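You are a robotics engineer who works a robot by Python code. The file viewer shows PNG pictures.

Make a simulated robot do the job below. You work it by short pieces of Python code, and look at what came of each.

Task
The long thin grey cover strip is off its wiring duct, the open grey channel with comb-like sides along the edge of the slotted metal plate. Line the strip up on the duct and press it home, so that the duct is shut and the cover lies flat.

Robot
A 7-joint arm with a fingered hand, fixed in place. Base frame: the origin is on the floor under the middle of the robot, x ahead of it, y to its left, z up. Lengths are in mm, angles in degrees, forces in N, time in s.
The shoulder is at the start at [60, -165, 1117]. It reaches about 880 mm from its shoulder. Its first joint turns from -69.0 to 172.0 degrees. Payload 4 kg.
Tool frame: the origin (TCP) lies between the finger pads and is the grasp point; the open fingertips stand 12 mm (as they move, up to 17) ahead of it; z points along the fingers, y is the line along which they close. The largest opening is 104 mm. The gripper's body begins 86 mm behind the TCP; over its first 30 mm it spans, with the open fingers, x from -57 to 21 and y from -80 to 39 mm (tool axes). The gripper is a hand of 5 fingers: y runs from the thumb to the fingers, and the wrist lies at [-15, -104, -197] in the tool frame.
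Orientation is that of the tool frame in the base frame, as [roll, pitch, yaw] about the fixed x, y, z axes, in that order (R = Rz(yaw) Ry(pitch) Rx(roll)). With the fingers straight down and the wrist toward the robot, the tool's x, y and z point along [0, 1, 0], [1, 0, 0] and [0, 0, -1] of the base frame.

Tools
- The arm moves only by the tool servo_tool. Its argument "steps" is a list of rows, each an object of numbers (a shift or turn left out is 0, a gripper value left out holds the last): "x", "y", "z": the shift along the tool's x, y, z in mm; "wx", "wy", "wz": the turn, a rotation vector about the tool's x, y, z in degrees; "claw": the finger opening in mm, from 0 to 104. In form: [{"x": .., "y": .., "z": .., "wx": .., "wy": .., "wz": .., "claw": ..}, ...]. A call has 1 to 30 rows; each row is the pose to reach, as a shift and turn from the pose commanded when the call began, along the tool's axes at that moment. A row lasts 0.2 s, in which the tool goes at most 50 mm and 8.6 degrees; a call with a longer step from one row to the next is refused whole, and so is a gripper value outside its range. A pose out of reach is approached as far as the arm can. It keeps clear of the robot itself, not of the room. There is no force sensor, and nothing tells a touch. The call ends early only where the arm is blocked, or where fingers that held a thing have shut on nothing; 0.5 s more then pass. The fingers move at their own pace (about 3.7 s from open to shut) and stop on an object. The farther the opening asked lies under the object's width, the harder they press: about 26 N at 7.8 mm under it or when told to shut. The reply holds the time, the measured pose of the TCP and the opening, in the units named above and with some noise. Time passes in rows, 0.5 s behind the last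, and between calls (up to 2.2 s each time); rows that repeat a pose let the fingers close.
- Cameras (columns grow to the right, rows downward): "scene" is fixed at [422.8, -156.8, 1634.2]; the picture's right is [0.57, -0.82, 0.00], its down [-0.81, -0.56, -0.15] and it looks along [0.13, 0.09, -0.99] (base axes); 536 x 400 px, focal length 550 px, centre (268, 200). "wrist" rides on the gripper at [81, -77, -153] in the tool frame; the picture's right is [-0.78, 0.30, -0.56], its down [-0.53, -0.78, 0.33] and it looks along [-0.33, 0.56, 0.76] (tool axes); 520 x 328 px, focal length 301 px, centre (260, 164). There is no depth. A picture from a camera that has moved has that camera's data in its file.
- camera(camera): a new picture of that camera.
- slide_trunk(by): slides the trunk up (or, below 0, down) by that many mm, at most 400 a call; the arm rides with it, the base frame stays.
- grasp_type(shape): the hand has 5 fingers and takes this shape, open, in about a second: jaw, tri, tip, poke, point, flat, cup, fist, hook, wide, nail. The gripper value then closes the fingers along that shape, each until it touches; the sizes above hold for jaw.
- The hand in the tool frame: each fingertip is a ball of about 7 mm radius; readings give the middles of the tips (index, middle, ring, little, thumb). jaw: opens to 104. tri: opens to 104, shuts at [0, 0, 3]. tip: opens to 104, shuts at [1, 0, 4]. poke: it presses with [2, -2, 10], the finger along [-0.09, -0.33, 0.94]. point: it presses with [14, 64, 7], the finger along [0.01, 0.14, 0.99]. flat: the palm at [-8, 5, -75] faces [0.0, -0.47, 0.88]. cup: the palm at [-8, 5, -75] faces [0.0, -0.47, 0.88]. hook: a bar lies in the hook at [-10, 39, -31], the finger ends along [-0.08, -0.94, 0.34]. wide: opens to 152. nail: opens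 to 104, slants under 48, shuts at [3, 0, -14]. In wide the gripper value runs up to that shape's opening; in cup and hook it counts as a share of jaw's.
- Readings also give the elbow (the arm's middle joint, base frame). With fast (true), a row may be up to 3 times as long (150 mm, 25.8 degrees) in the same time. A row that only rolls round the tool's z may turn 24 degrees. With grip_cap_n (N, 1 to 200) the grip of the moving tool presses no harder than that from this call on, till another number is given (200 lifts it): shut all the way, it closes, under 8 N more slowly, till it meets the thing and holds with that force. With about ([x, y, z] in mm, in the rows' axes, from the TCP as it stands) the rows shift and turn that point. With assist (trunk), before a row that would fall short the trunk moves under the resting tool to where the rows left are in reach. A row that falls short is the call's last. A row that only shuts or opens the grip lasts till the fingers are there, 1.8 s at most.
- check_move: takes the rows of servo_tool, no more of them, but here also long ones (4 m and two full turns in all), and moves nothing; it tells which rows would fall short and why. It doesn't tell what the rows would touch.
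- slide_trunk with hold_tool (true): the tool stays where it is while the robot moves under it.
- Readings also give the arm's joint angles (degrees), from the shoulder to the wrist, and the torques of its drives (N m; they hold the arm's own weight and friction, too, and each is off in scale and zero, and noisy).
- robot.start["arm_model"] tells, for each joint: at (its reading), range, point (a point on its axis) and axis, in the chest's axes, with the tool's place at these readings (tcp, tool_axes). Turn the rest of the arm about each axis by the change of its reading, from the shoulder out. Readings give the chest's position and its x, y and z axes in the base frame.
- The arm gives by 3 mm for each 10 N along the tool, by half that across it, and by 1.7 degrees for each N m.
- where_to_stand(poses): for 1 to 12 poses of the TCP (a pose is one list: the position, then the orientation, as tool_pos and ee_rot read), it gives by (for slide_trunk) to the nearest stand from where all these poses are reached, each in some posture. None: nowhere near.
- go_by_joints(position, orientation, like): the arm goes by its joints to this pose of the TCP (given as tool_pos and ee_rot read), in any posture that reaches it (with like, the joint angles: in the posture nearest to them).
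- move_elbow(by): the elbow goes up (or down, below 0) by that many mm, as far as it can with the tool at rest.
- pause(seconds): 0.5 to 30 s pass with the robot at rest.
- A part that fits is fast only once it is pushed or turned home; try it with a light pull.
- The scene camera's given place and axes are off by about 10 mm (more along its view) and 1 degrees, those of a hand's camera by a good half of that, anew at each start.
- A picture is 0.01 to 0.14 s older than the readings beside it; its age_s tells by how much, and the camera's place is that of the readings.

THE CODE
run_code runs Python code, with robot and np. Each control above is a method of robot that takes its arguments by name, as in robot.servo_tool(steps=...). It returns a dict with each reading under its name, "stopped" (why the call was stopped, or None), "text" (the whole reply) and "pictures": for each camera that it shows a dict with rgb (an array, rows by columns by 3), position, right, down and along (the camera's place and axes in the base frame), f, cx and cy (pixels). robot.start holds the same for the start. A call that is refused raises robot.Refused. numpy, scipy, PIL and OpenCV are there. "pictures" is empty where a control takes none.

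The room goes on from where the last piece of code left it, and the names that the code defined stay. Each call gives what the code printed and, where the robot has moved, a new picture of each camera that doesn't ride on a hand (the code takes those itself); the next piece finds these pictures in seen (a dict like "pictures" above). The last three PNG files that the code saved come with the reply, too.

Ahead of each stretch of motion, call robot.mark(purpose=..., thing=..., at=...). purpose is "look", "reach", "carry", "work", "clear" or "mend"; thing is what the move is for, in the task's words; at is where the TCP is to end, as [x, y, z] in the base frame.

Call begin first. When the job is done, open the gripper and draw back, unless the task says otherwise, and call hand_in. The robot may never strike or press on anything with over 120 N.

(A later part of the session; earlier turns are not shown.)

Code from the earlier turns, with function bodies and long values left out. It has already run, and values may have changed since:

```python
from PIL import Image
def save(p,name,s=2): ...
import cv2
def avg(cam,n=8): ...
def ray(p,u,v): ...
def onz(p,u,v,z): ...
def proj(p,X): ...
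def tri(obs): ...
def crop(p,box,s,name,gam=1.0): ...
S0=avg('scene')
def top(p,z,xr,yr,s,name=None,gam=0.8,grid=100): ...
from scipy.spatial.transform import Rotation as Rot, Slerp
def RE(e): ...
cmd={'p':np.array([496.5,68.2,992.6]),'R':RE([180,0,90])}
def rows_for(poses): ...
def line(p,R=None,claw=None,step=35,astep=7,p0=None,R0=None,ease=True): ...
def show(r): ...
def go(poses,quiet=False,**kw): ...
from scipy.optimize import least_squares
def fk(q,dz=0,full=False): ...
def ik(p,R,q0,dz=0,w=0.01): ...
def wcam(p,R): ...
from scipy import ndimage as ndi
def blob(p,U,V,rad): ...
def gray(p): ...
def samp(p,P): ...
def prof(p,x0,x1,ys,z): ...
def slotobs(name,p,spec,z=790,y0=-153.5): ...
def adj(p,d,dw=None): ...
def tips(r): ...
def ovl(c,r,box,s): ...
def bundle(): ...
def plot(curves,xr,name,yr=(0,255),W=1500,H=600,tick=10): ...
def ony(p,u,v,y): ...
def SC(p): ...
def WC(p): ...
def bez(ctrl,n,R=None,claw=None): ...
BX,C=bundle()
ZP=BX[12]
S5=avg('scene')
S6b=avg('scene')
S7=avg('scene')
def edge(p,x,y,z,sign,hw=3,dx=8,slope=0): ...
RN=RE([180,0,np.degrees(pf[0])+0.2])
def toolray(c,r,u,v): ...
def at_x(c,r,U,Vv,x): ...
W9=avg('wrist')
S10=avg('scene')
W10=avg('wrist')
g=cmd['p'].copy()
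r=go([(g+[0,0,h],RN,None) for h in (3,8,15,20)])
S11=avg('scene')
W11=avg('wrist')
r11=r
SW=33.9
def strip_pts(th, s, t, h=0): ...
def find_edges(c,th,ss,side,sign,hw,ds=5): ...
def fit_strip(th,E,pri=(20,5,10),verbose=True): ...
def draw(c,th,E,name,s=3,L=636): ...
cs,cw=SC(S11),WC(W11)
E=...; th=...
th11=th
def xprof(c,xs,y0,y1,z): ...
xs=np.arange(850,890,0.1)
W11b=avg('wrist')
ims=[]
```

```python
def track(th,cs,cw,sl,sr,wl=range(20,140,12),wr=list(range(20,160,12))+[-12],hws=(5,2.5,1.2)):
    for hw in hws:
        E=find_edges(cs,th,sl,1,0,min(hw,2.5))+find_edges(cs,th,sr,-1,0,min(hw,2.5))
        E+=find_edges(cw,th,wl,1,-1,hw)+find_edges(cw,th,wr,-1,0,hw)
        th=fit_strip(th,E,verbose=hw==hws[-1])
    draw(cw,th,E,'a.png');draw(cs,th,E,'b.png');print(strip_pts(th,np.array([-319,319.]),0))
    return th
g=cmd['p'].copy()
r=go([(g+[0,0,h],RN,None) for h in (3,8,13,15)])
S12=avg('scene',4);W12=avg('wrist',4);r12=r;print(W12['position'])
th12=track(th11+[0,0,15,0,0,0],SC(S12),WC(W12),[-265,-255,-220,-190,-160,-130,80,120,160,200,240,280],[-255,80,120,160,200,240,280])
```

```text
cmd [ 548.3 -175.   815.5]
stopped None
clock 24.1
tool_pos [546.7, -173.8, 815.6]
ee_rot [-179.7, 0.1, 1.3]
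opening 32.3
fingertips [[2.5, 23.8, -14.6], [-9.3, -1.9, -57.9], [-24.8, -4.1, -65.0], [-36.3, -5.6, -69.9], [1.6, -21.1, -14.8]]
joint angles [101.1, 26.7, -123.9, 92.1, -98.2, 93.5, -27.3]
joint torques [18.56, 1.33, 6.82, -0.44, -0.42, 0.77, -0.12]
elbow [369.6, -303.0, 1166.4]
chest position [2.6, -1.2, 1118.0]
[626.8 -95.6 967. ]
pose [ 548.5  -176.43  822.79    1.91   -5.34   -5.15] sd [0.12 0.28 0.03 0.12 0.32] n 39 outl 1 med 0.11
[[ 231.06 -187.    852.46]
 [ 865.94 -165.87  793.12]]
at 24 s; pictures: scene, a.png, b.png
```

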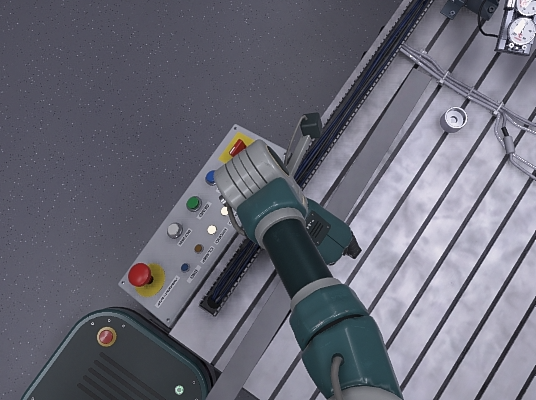

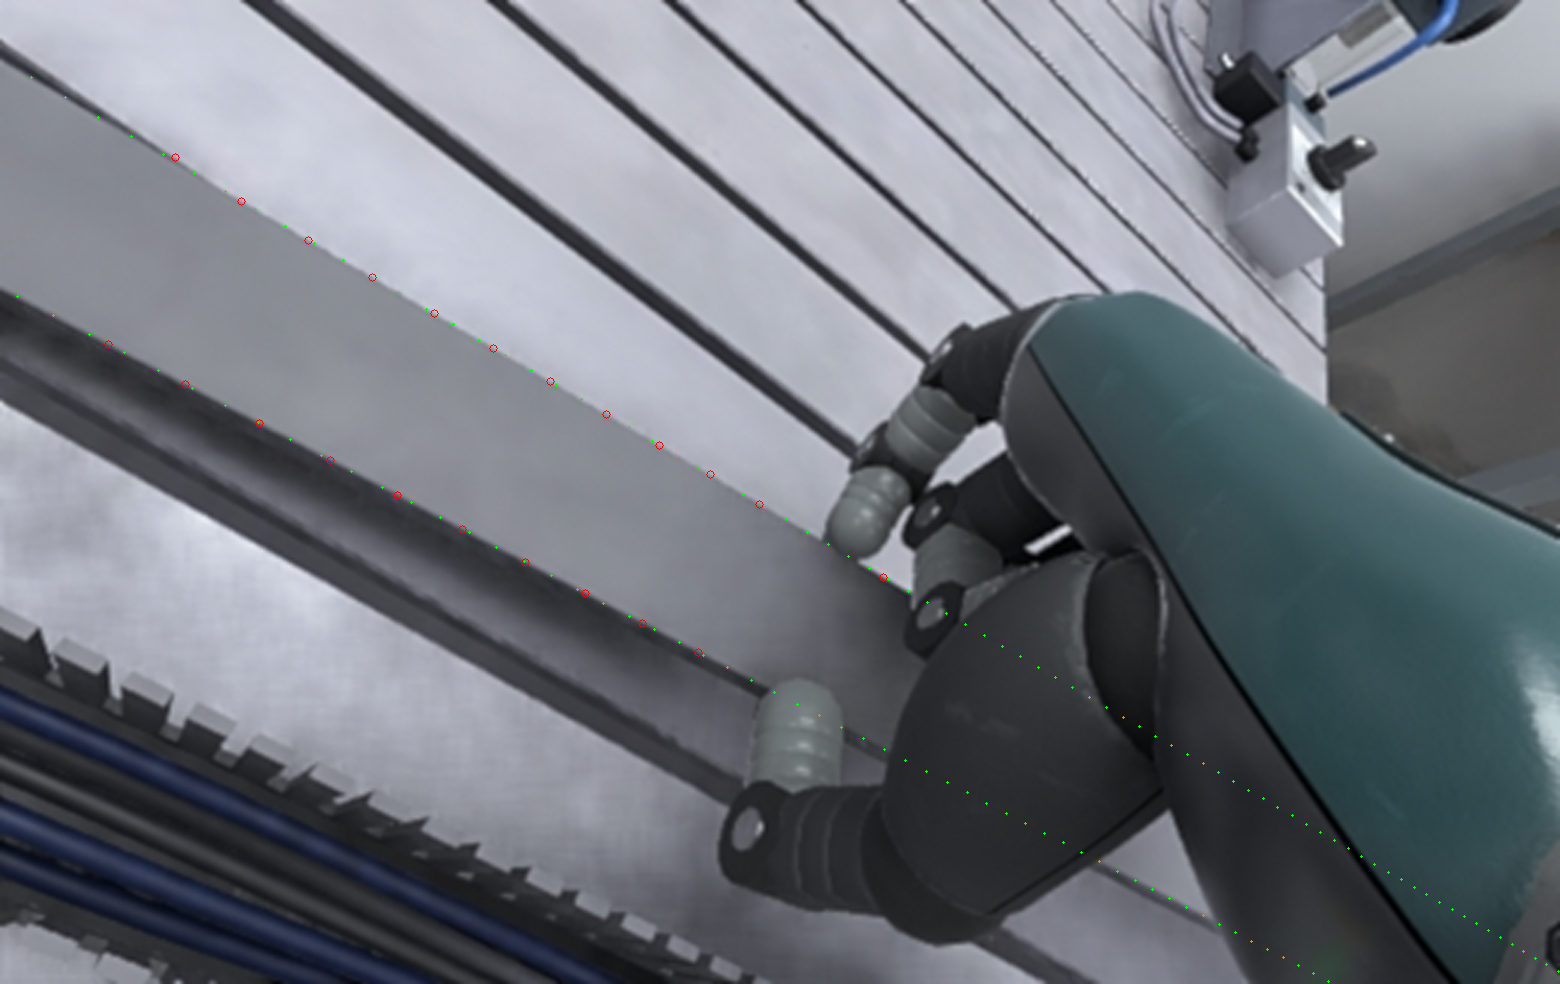

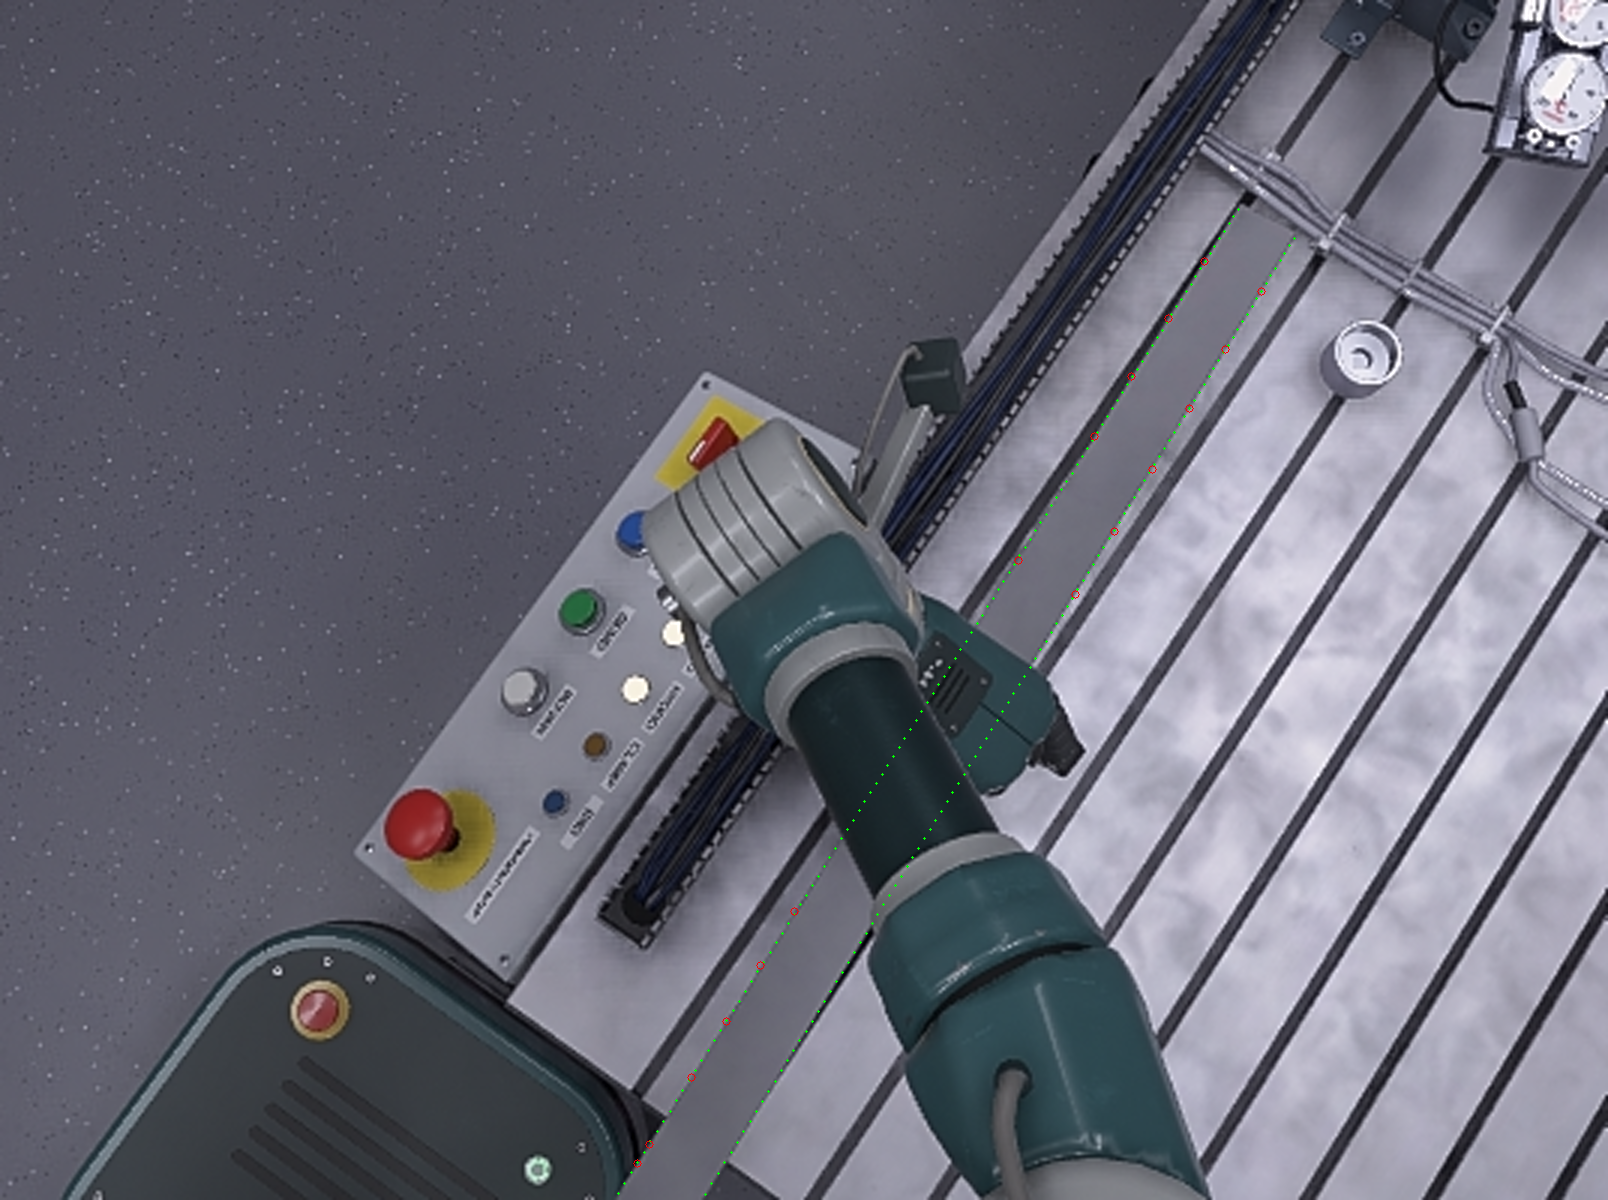

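```python
PV=np.array([2.0,1.4,-11.5])
def pose_at(P,tilt,yaw=1.5,roll=0):
    R=RE([180+roll,0,yaw])*Rot.from_euler('y',tilt,degrees=True);return np.asarray(P,float)-R.apply(PV),R
P0=cmd['p']+cmd['R'].apply(PV);print(P0)
for T in (35,45):
    seq=[(*pose_at(P0+[0,0,-18],20),None),(*pose_at(P0+[0,0,-18],T),None),(*pose_at([550,-176,860],T),None),(*pose_at([620,-99,860],T,-0.5),None),(*pose_at([684,-99,855],T,-0.5),None),(*pose_at([684,-99,828],T,-0.5),None)]
    print(robot.check_move(steps=rows_for(seq))['text'])
    q=np.array(r12['joint angles'])
    for p,R,_ in seq:
        q,e=ik(p,R,q);J=fk(q,full=True)[2];print(q.round(0),round(e,1),J[3].round(0),J[5].round(0))
crop(W12,(280,140,380,240),10,'a.png',0.6)
top(SC(S12),900,(450,650),(-260,-60),5,'b.png',grid=20,gam=0.6)
```

```text
[ 550.34 -176.35  827.  ]
every row is in reach
fingertips at the last pose, as now bent (base frame): [[681.0, -121.0, 830.0], [647.0, -95.0, 860.0], [630.0, -92.0, 857.0], [617.0, -90.0, 854.0], [681.0, -76.0, 831.0]]
[  99.   30. -127.  104. -117.   89.   -5.] 0.0 [ 362. -320. 1152.] [468. -73. 978.]
[  97.   31. -129.  110. -132.   91.   11.] 0.0 [ 361. -325. 1139.] [427. -74. 951.]
[ 103.   33. -127.  114. -128.   94.    8.] 0.0 [ 351. -336. 1170.] [ 427.  -73. 1002.]
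[  98.   18. -121.   92. -122.   93.    2.] 0.0 [ 388. -252. 1153.] [ 501.    8. 1002.]
[  95.   13. -121.   76. -121.   87.   -7.] 0.0 [ 395. -225. 1138.] [565.   8. 997.]
[  93.   12. -122.   74. -123.   85.   -6.] 0.0 [ 397. -220. 1122.] [565.   8. 970.]
every row is in reach
fingertips at the last pose, as now bent (base frame): [[681.0, -121.0, 830.0], [642.0, -95.0, 854.0], [626.0, -92.0, 847.0], [614.0, -90.0, 842.0], [680.0, -76.0, 831.0]]
[  99.   30. -127.  104. -117.   89.   -5.] 0.0 [ 362. -320. 1152.] [468. -73. 978.]
[  94.   31. -131.  112. -142.   95.   21.] 0.0 [ 362. -325. 1124.] [404. -74. 928.]
[ 100.   33. -128.  117. -138.   97.   18.] 0.0 [ 352. -337. 1156.] [404. -74. 979.]
[  96.   18. -122.   96. -131.   96.   12.] 0.0 [ 389. -255. 1140.] [478.   8. 979.]
[  94.   14. -121.   80. -131.   88.    4.] 0.0 [ 395. -232. 1128.] [542.   8. 974.]
[  91.   13. -123.   78. -133.   87.    5.] 0.0 [ 396. -226. 1111.] [542.   8. 947.]
at 24 s; pictures: scene, a.png, b.png
```

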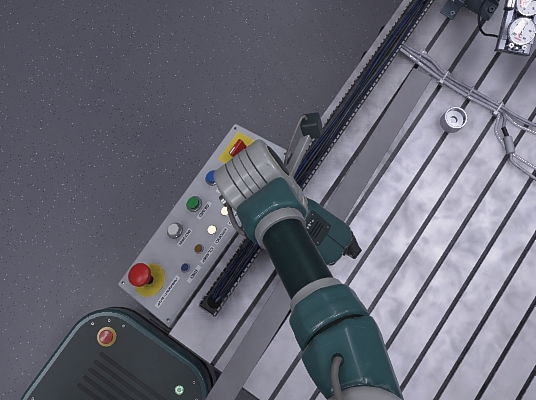

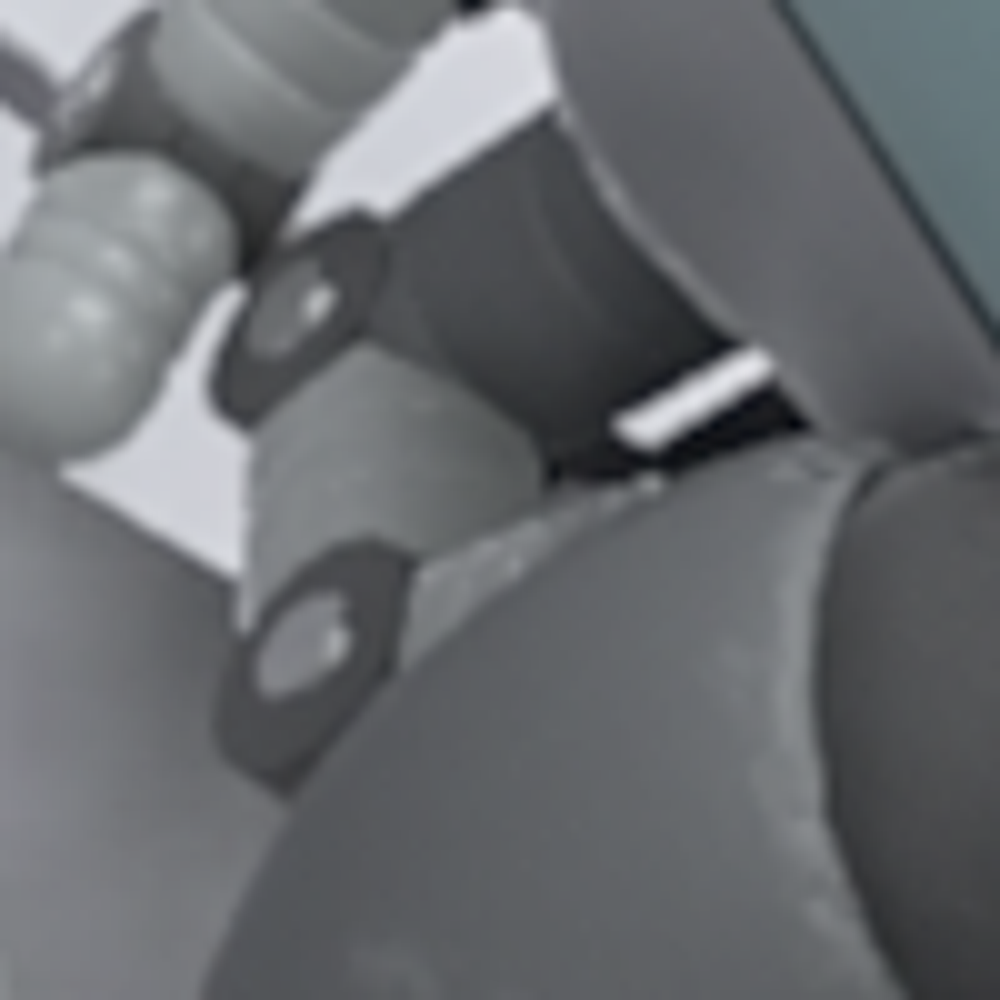

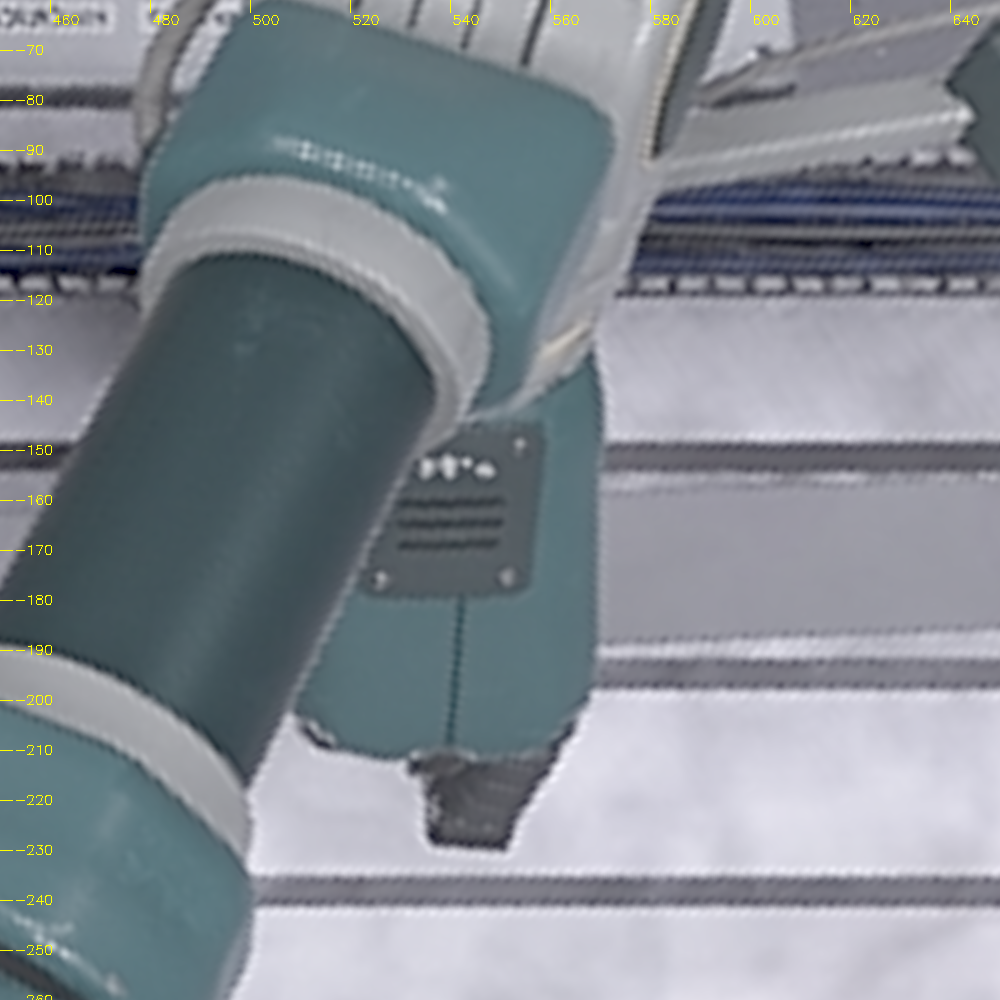

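```python
HM=np.array([(790,540),(930,300),(1060,275),(1170,275),(1560,510),(1560,984),(680,984),(720,660)],np.float32)/3
def refine(c,ks=range(2,7),y0=-150.1):
    spec=[]
    for k in ks:
        xs=[]
        for x in range(400,790,25):
            ok=True
            for dx in(-12,12):
                u,v=proj(c,[x+dx,y0-50*k,ZP]);ok&=bool(5<u<515 and 5<v<323 and cv2.pointPolygonTest(HM,(float(u),float(v)),True)<-10)
            if ok: xs.append(x)
        spec.append((k,xs))
    O=slotobs('w',c,spec,z=ZP,y0=y0)
    def f(d):
        cc=adj(c,np.zeros(6),d);r=[]
        for _,k,u,v in O:
            P=onz(cc,u,v,ZP);r.append((P[1]-(BX[13]-BX[14]*k+BX[15]*1e-3*(P[0]-600)))/0.2)
        return np.r_[r,d[:3]/0.8,d[3:]/0.1]
    s=least_squares(f,np.zeros(6),loss='soft_l1');print('refine',len(O),s.x,np.sqrt(np.mean(s.fun**2)).round(2))
    return adj(c,np.zeros(6),s.x)
sl=[-265,-255,-220,-190,-160,-130,80,120,160,200,240,280];sr=[-255,80,120,160,200,240,280]
th12=track(th12,SC(S12),refine(WC(W12)),sl,sr)
robot.mark(purpose='mend',thing='cover strip',at=[555,-175,805])
t=np.arange(1,8)/7;t=0.5*t+0.5*(3*t**2-2*t**3)
r=go([(*pose_at(P0+[0,0,-13*s],22*s),None) for s in t])
S13=avg('scene',4);W13=avg('wrist',4);r13=r
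th13=track(np.array([548.5,-176.4,813.5,1.9,-3,-2]),SC(S13),refine(WC(W13)),[-265,-255,-220,80,120,160,200,240,280],sr)
```

```text
refine 22 [-0.   -1.02  0.65  0.04  0.01 -0.01] 0.51
pose [ 548.5  -176.38  825.29    1.92   -5.3    -3.46] sd [0.11 0.25 0.03 0.11 0.28] n 39 outl 1 med 0.11
[[ 231.04 -187.05  854.74]
 [ 865.96 -165.72  795.85]]
cmd [ 552.8 -174.9  802.6]
stopped None
clock 26.5
tool_pos [550.7, -174.7, 802.5]
ee_rot [180.0, -21.8, 1.5]
opening 31.1
fingertips [[2.5, 23.8, -14.6], [-9.3, -1.9, -57.9], [-24.8, -4.1, -65.0], [-36.3, -5.6, -69.9], [2.9, -19.8, -15.3]]
joint angles [100.2, 29.4, -127.9, 105.4, -117.9, 89.0, -2.2]
joint torques [17.37, 1.3, 6.2, -0.45, -0.58, 0.71, -0.17]
elbow [360.4, -318.9, 1160.7]
chest position [2.4, -1.3, 1118.0]
refine 41 [ 0.    0.06 -0.08 -0.01 -0.01 -0.06] 0.35
pose [ 548.5  -181.54  800.      2.95    3.94   -2.18] sd [0.55 1.27 0.23 0.55 0.48] n 28 outl 4 med 0.15
[[ 230.68 -197.94  778.06]
 [ 866.32 -165.14  821.94]]
at 27 s; pictures: scene, a.png, b.png
```

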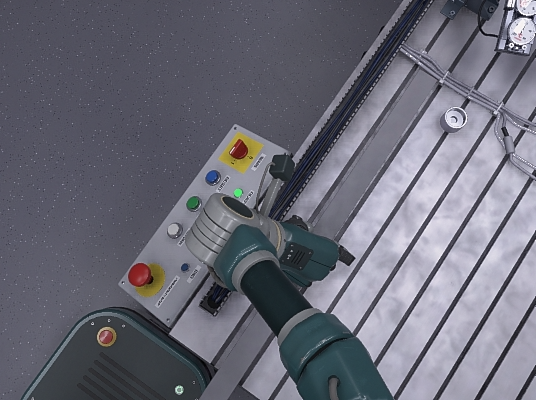

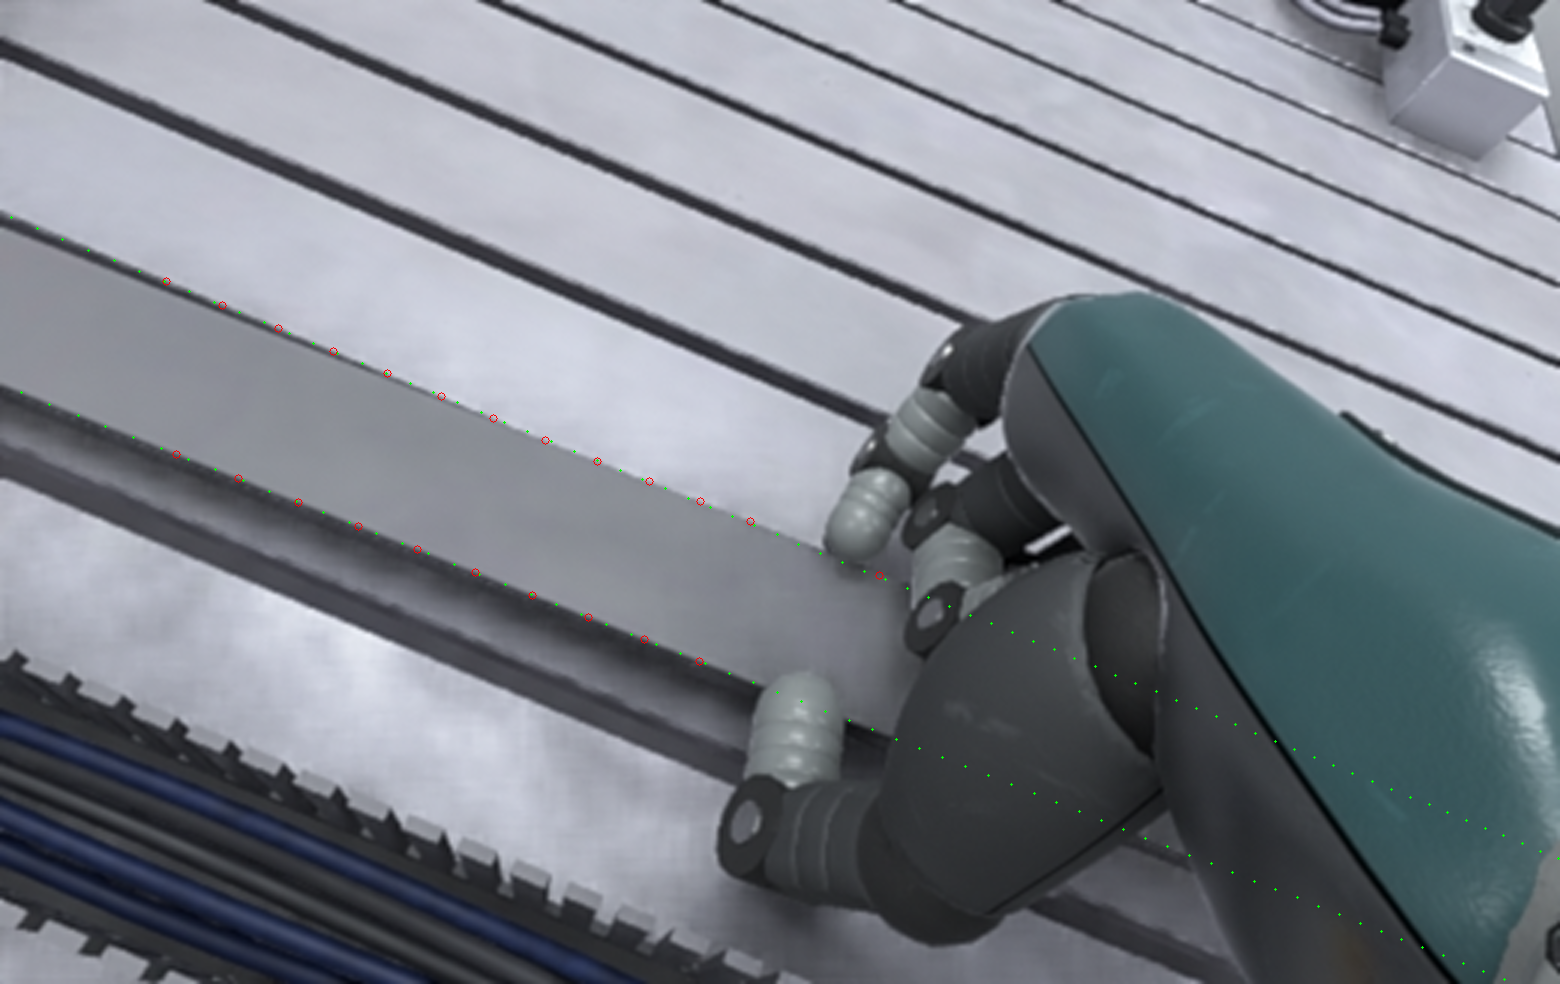

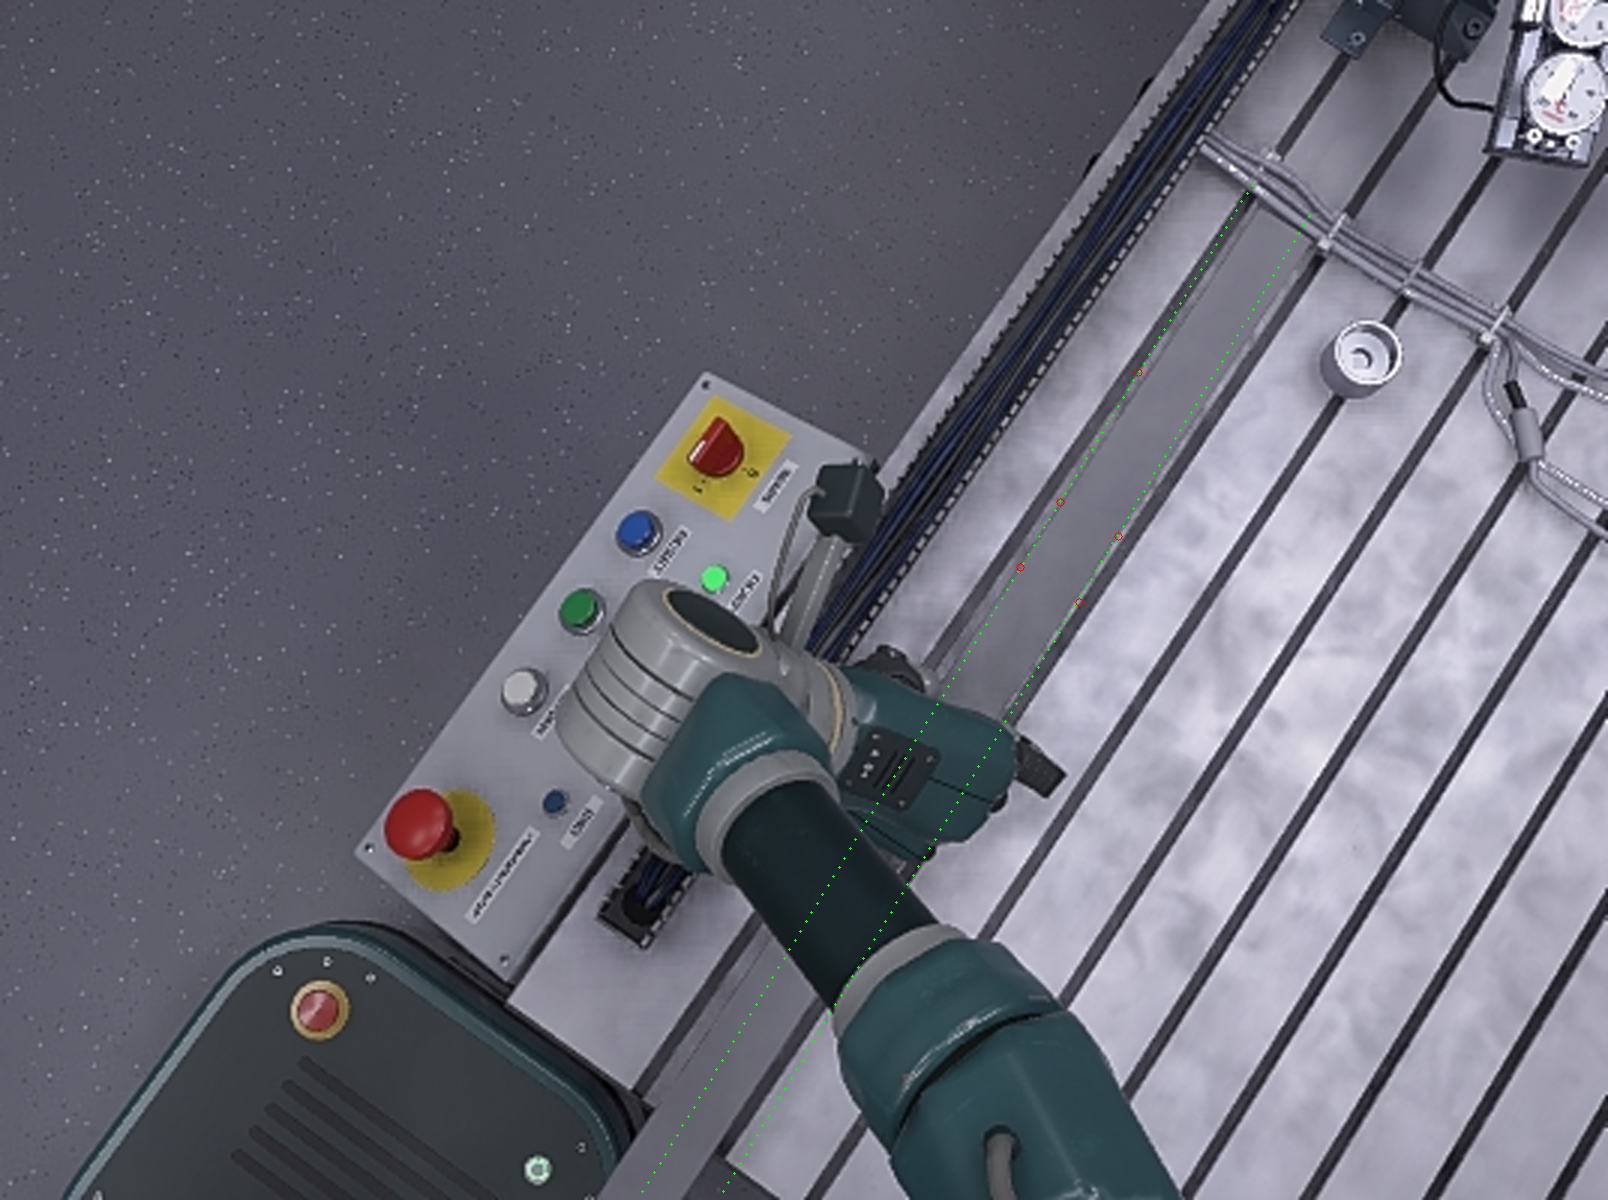

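```python
def score(c,th,ss,w=1.2):
    ss=np.asarray(ss,float);tot=0
    for side in(-1,1):
        a=samp(c,strip_pts(th,ss,side*(SW/2-w)));b=samp(c,strip_pts(th,ss,side*(SW/2+w)))
        tot+=np.nanmean(np.minimum(np.abs(a-b),25))
    I=samp(c,strip_pts(th,ss[:,None],np.linspace(-SW/2+w*1.5,SW/2-w*1.5,12)[None]))
    return tot-3*np.nanmean(np.std(I,axis=1))
_g={}
def gray(p):
    k=id(p['rgb'])
    if k not in _g: _g[k]=(p['rgb'],np.asarray(p['rgb'],float).mean(-1))
    return _g[k][1]
def search(th,cs,cw,ss,sw=range(20,140,8),dy=8,dyaw=3,dz=10,dp=6):
    th=np.array(th,float)
    for it in range(2):
        c=[th+[0,a,0,b,0,0] for a in np.arange(-dy,dy+.1,0.7) for b in np.arange(-dyaw,dyaw+.01,0.15)];th=max(c,key=lambda t:score(cs,t,ss))
        c=[th+[0,0,a,0,b,0] for a in np.arange(-dz,dz+.1,1) for b in np.arange(-dp,dp+.1,0.5)];th=max(c,key=lambda t:score(cw,t,sw,0.7))
    return th
cs,cw=SC(S13),refine(WC(W13))
sl=[-265,-255,-220,-180,-140,80,120,160,200,240,280]
th=search([548.5,-176.4,813.5,1,-3,-2],cs,cw,sl);print(th)
th13=track(th,cs,cw,sl,sr,hws=(2,1.2))
print(xs[np.argmin(np.gradient(xprof(cs,xs,-182,-168,ZP+7.5))[:230])])
crop(W13,(230,140,330,260),9,'c.png',0.8)
```

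```text
refine 41 [ 0.    0.06 -0.08 -0.01 -0.01 -0.06] 0.35
[ 548.5  -177.    810.5     0.25   -3.     -2.  ]
pose [ 548.5  -177.2   809.81    0.27   -2.55    0.58] sd [0.13 0.32 0.03 0.13 0.32] n 36 outl 4 med 0.24
[[ 229.82 -178.69  823.98]
 [ 867.18 -175.71  795.64]]
869.5000000000044
at 27 s; pictures: a.png, b.png, c.png
```

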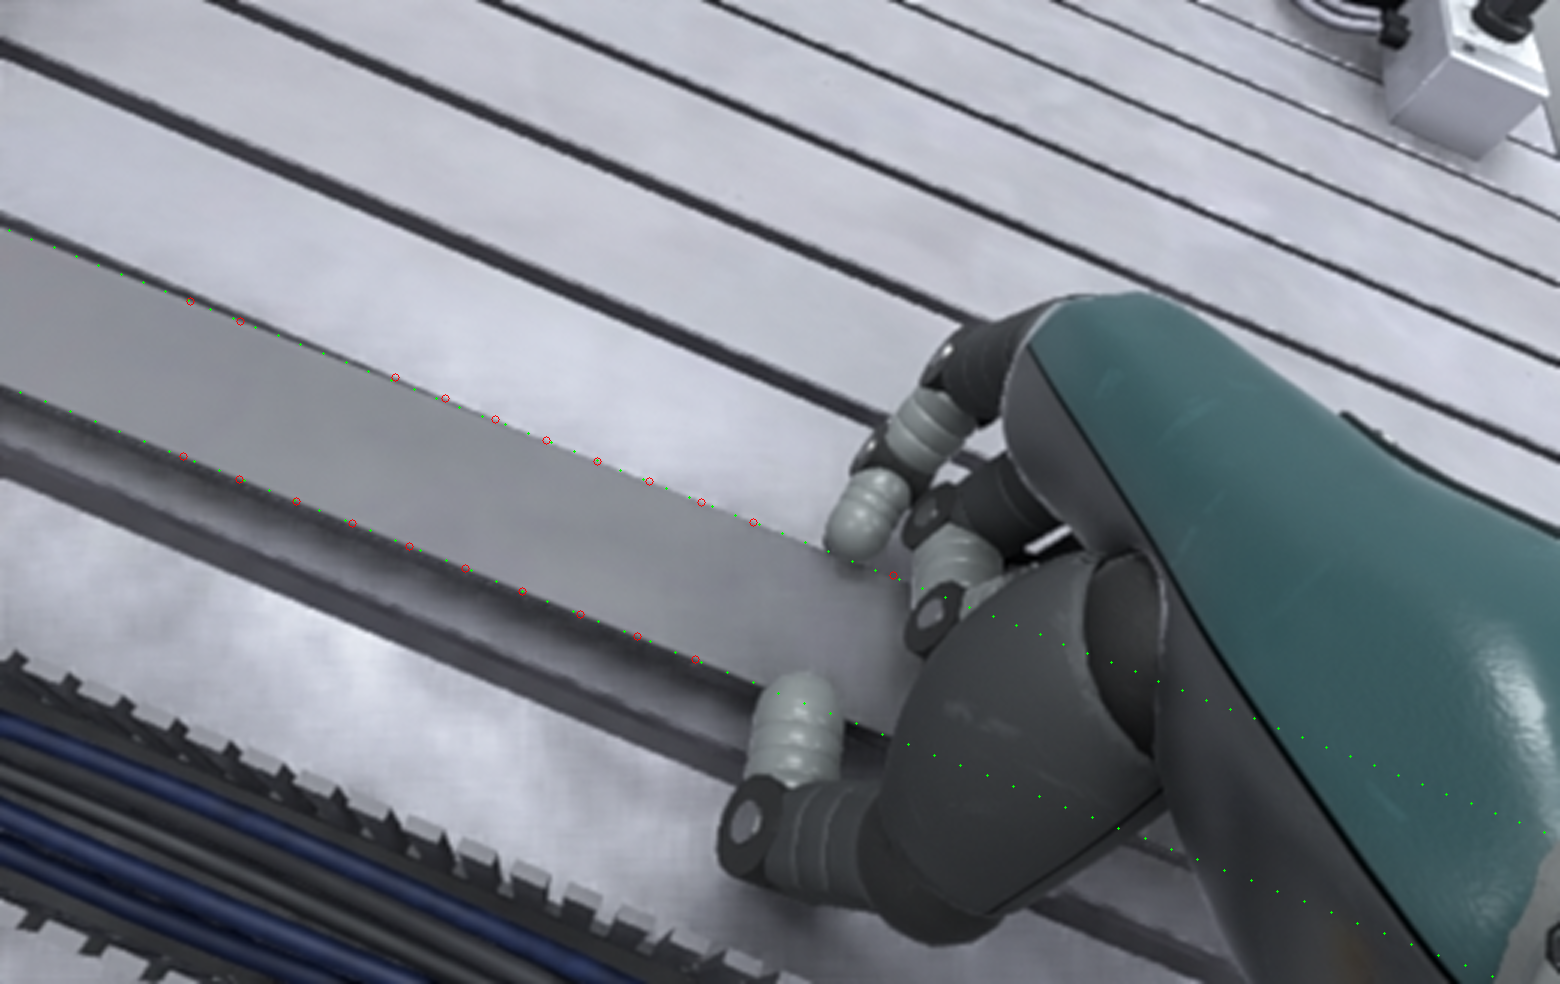

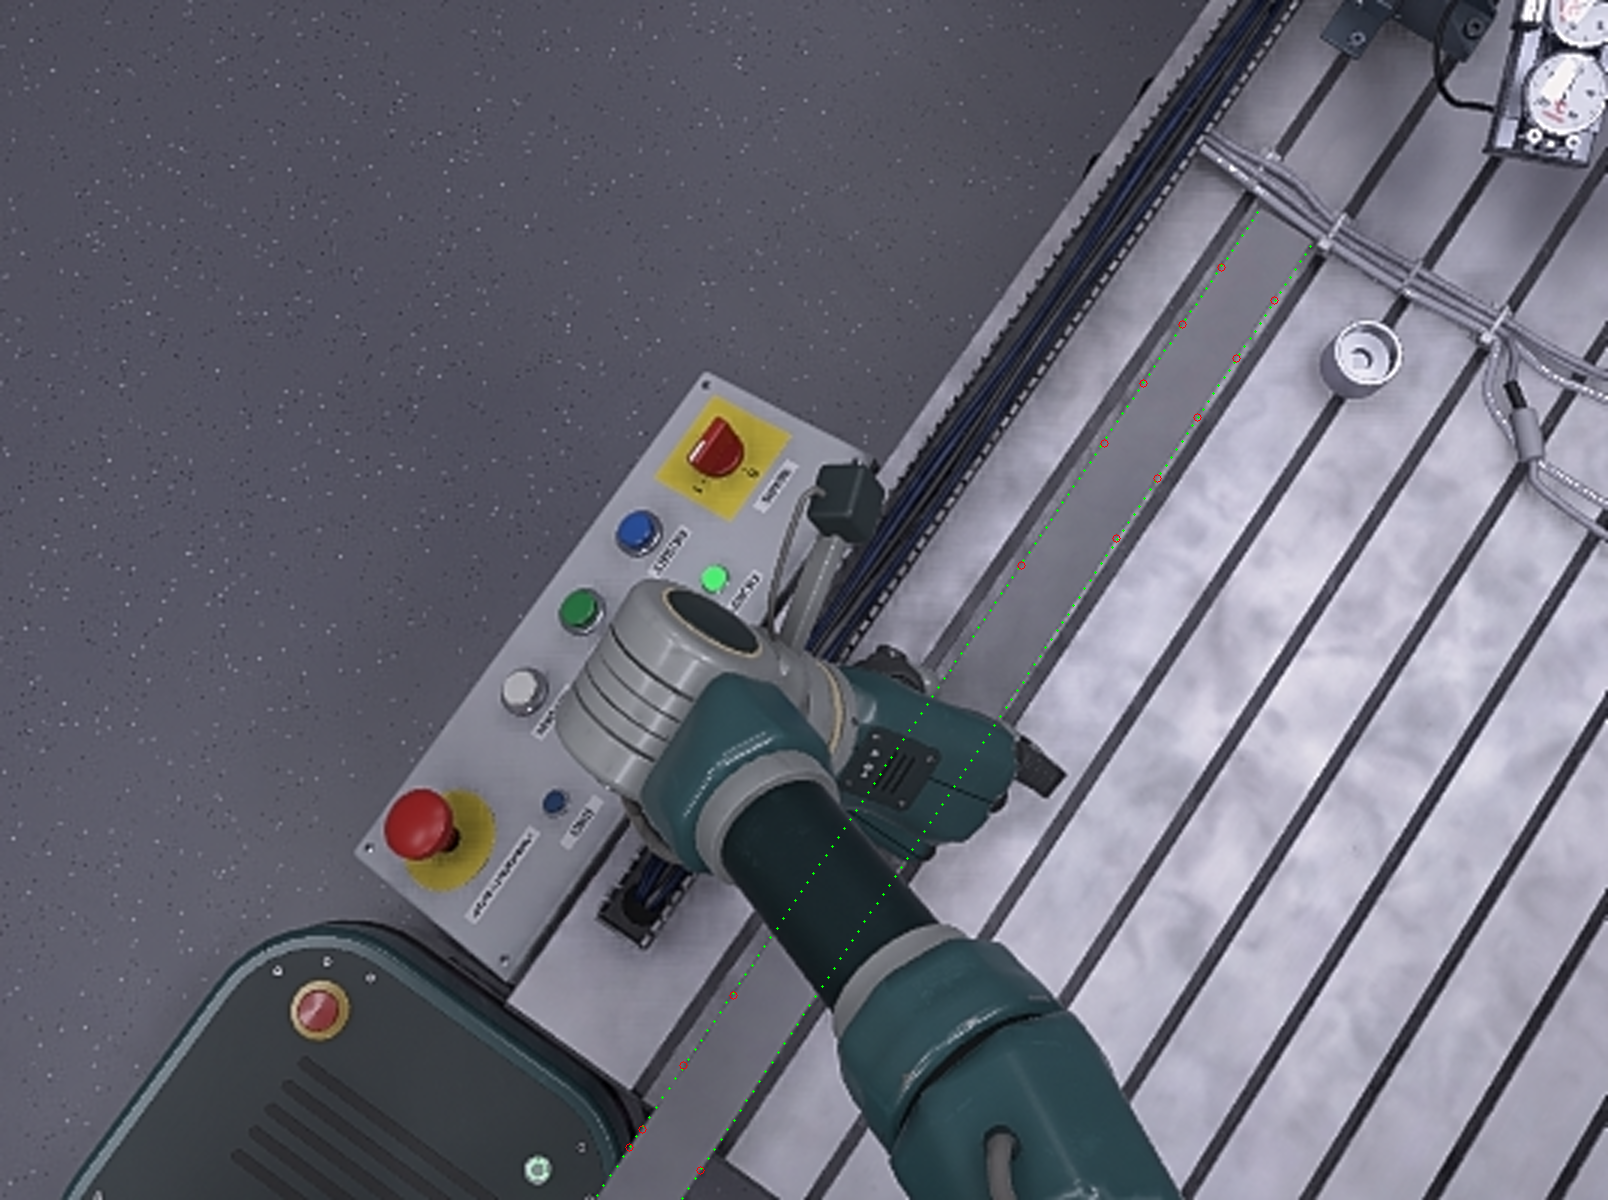

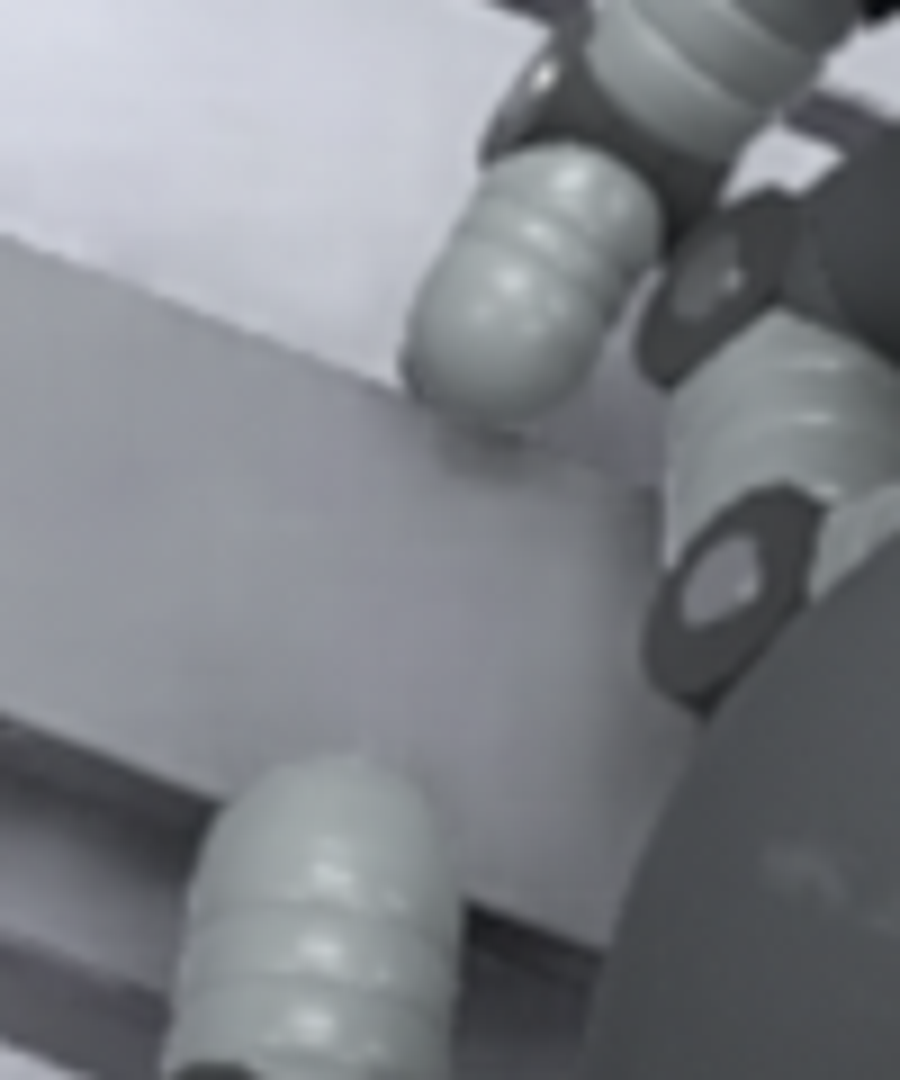

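```python
PV=np.array([-3.5,1.5,-7.0])
P1=cmd['p']+cmd['R'].apply(PV);print(P1)
t=np.arange(1,7)/6;t=0.5*t+0.5*(3*t**2-2*t**3)
r=go([(*pose_at(P1+[-3*s,0,0],22+17*s,1.5+1.3*s),None) for s in t])
S14=avg('scene',4);W14=avg('wrist',4);r14=r
cs,cw=SC(S14),refine(WC(W14))
sl=[-265,-255,-220,40,80,120,160,200,240,280];sr=[-255,40,80,120,160,200,240,280]
th=search(th13,cs,cw,sl);print(th)
th14=track(th,cs,cw,sl,sr,wl=range(20,220,15),wr=range(20,220,15),hws=(2,1.2))
crop(W14,(230,140,330,260),9,'c.png',0.8)
```

```text
[ 546.93 -176.54  807.77]
clock: 28.5
tool_pos: [549.9, -174.4, 804.6]
ee_rot: [-179.9, -39.0, 3.0]
opening: 19.2
shape: nail
fingertips: [[3.1, 16.9, -12.9], [-9.2, -4.0, -48.0], [-25.2, -7.2, -56.2], [-35.7, -8.0, -62.3], [3.3, -15.6, -15.1]]
joint angles: [98.0, 30.4, -131.8, 113.7, -136.0, 92.0, 16.6]
joint torques: [15.67, 0.6, 5.63, 0.9, -0.52, 0.76, -0.22]
elbow: [360.4, -325.2, 1146.9]
joints allow a turn about the tool's z of: [190.0, -40.0]
trunk travel left (down, up): [-613.0, 297.0]
chest position: [2.1, -1.3, 1118.0]
chest axes: [[1.0, 0.0, -0.0027], [0.0, 1.0, 0.0022], [0.0027, -0.0022, 1.0]]
stopped in row 6: the held thing left the tool; the commanded pose is now the measured one
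refine 58 [ 0.    1.22  0.07 -0.01 -0.03  0.09] 0.4
[ 548.5  -175.7   796.81    0.87    0.95    0.58]
pose [ 548.5  -176.11  796.04    0.96    1.58   -2.62] sd [0.12 0.43 0.03 0.16 0.75] n 44 outl 10 med 0.62
[[ 229.67 -181.45  787.23]
 [ 867.33 -170.78  804.85]]
at 29 s; pictures: scene, a.png, b.png, c.png
```

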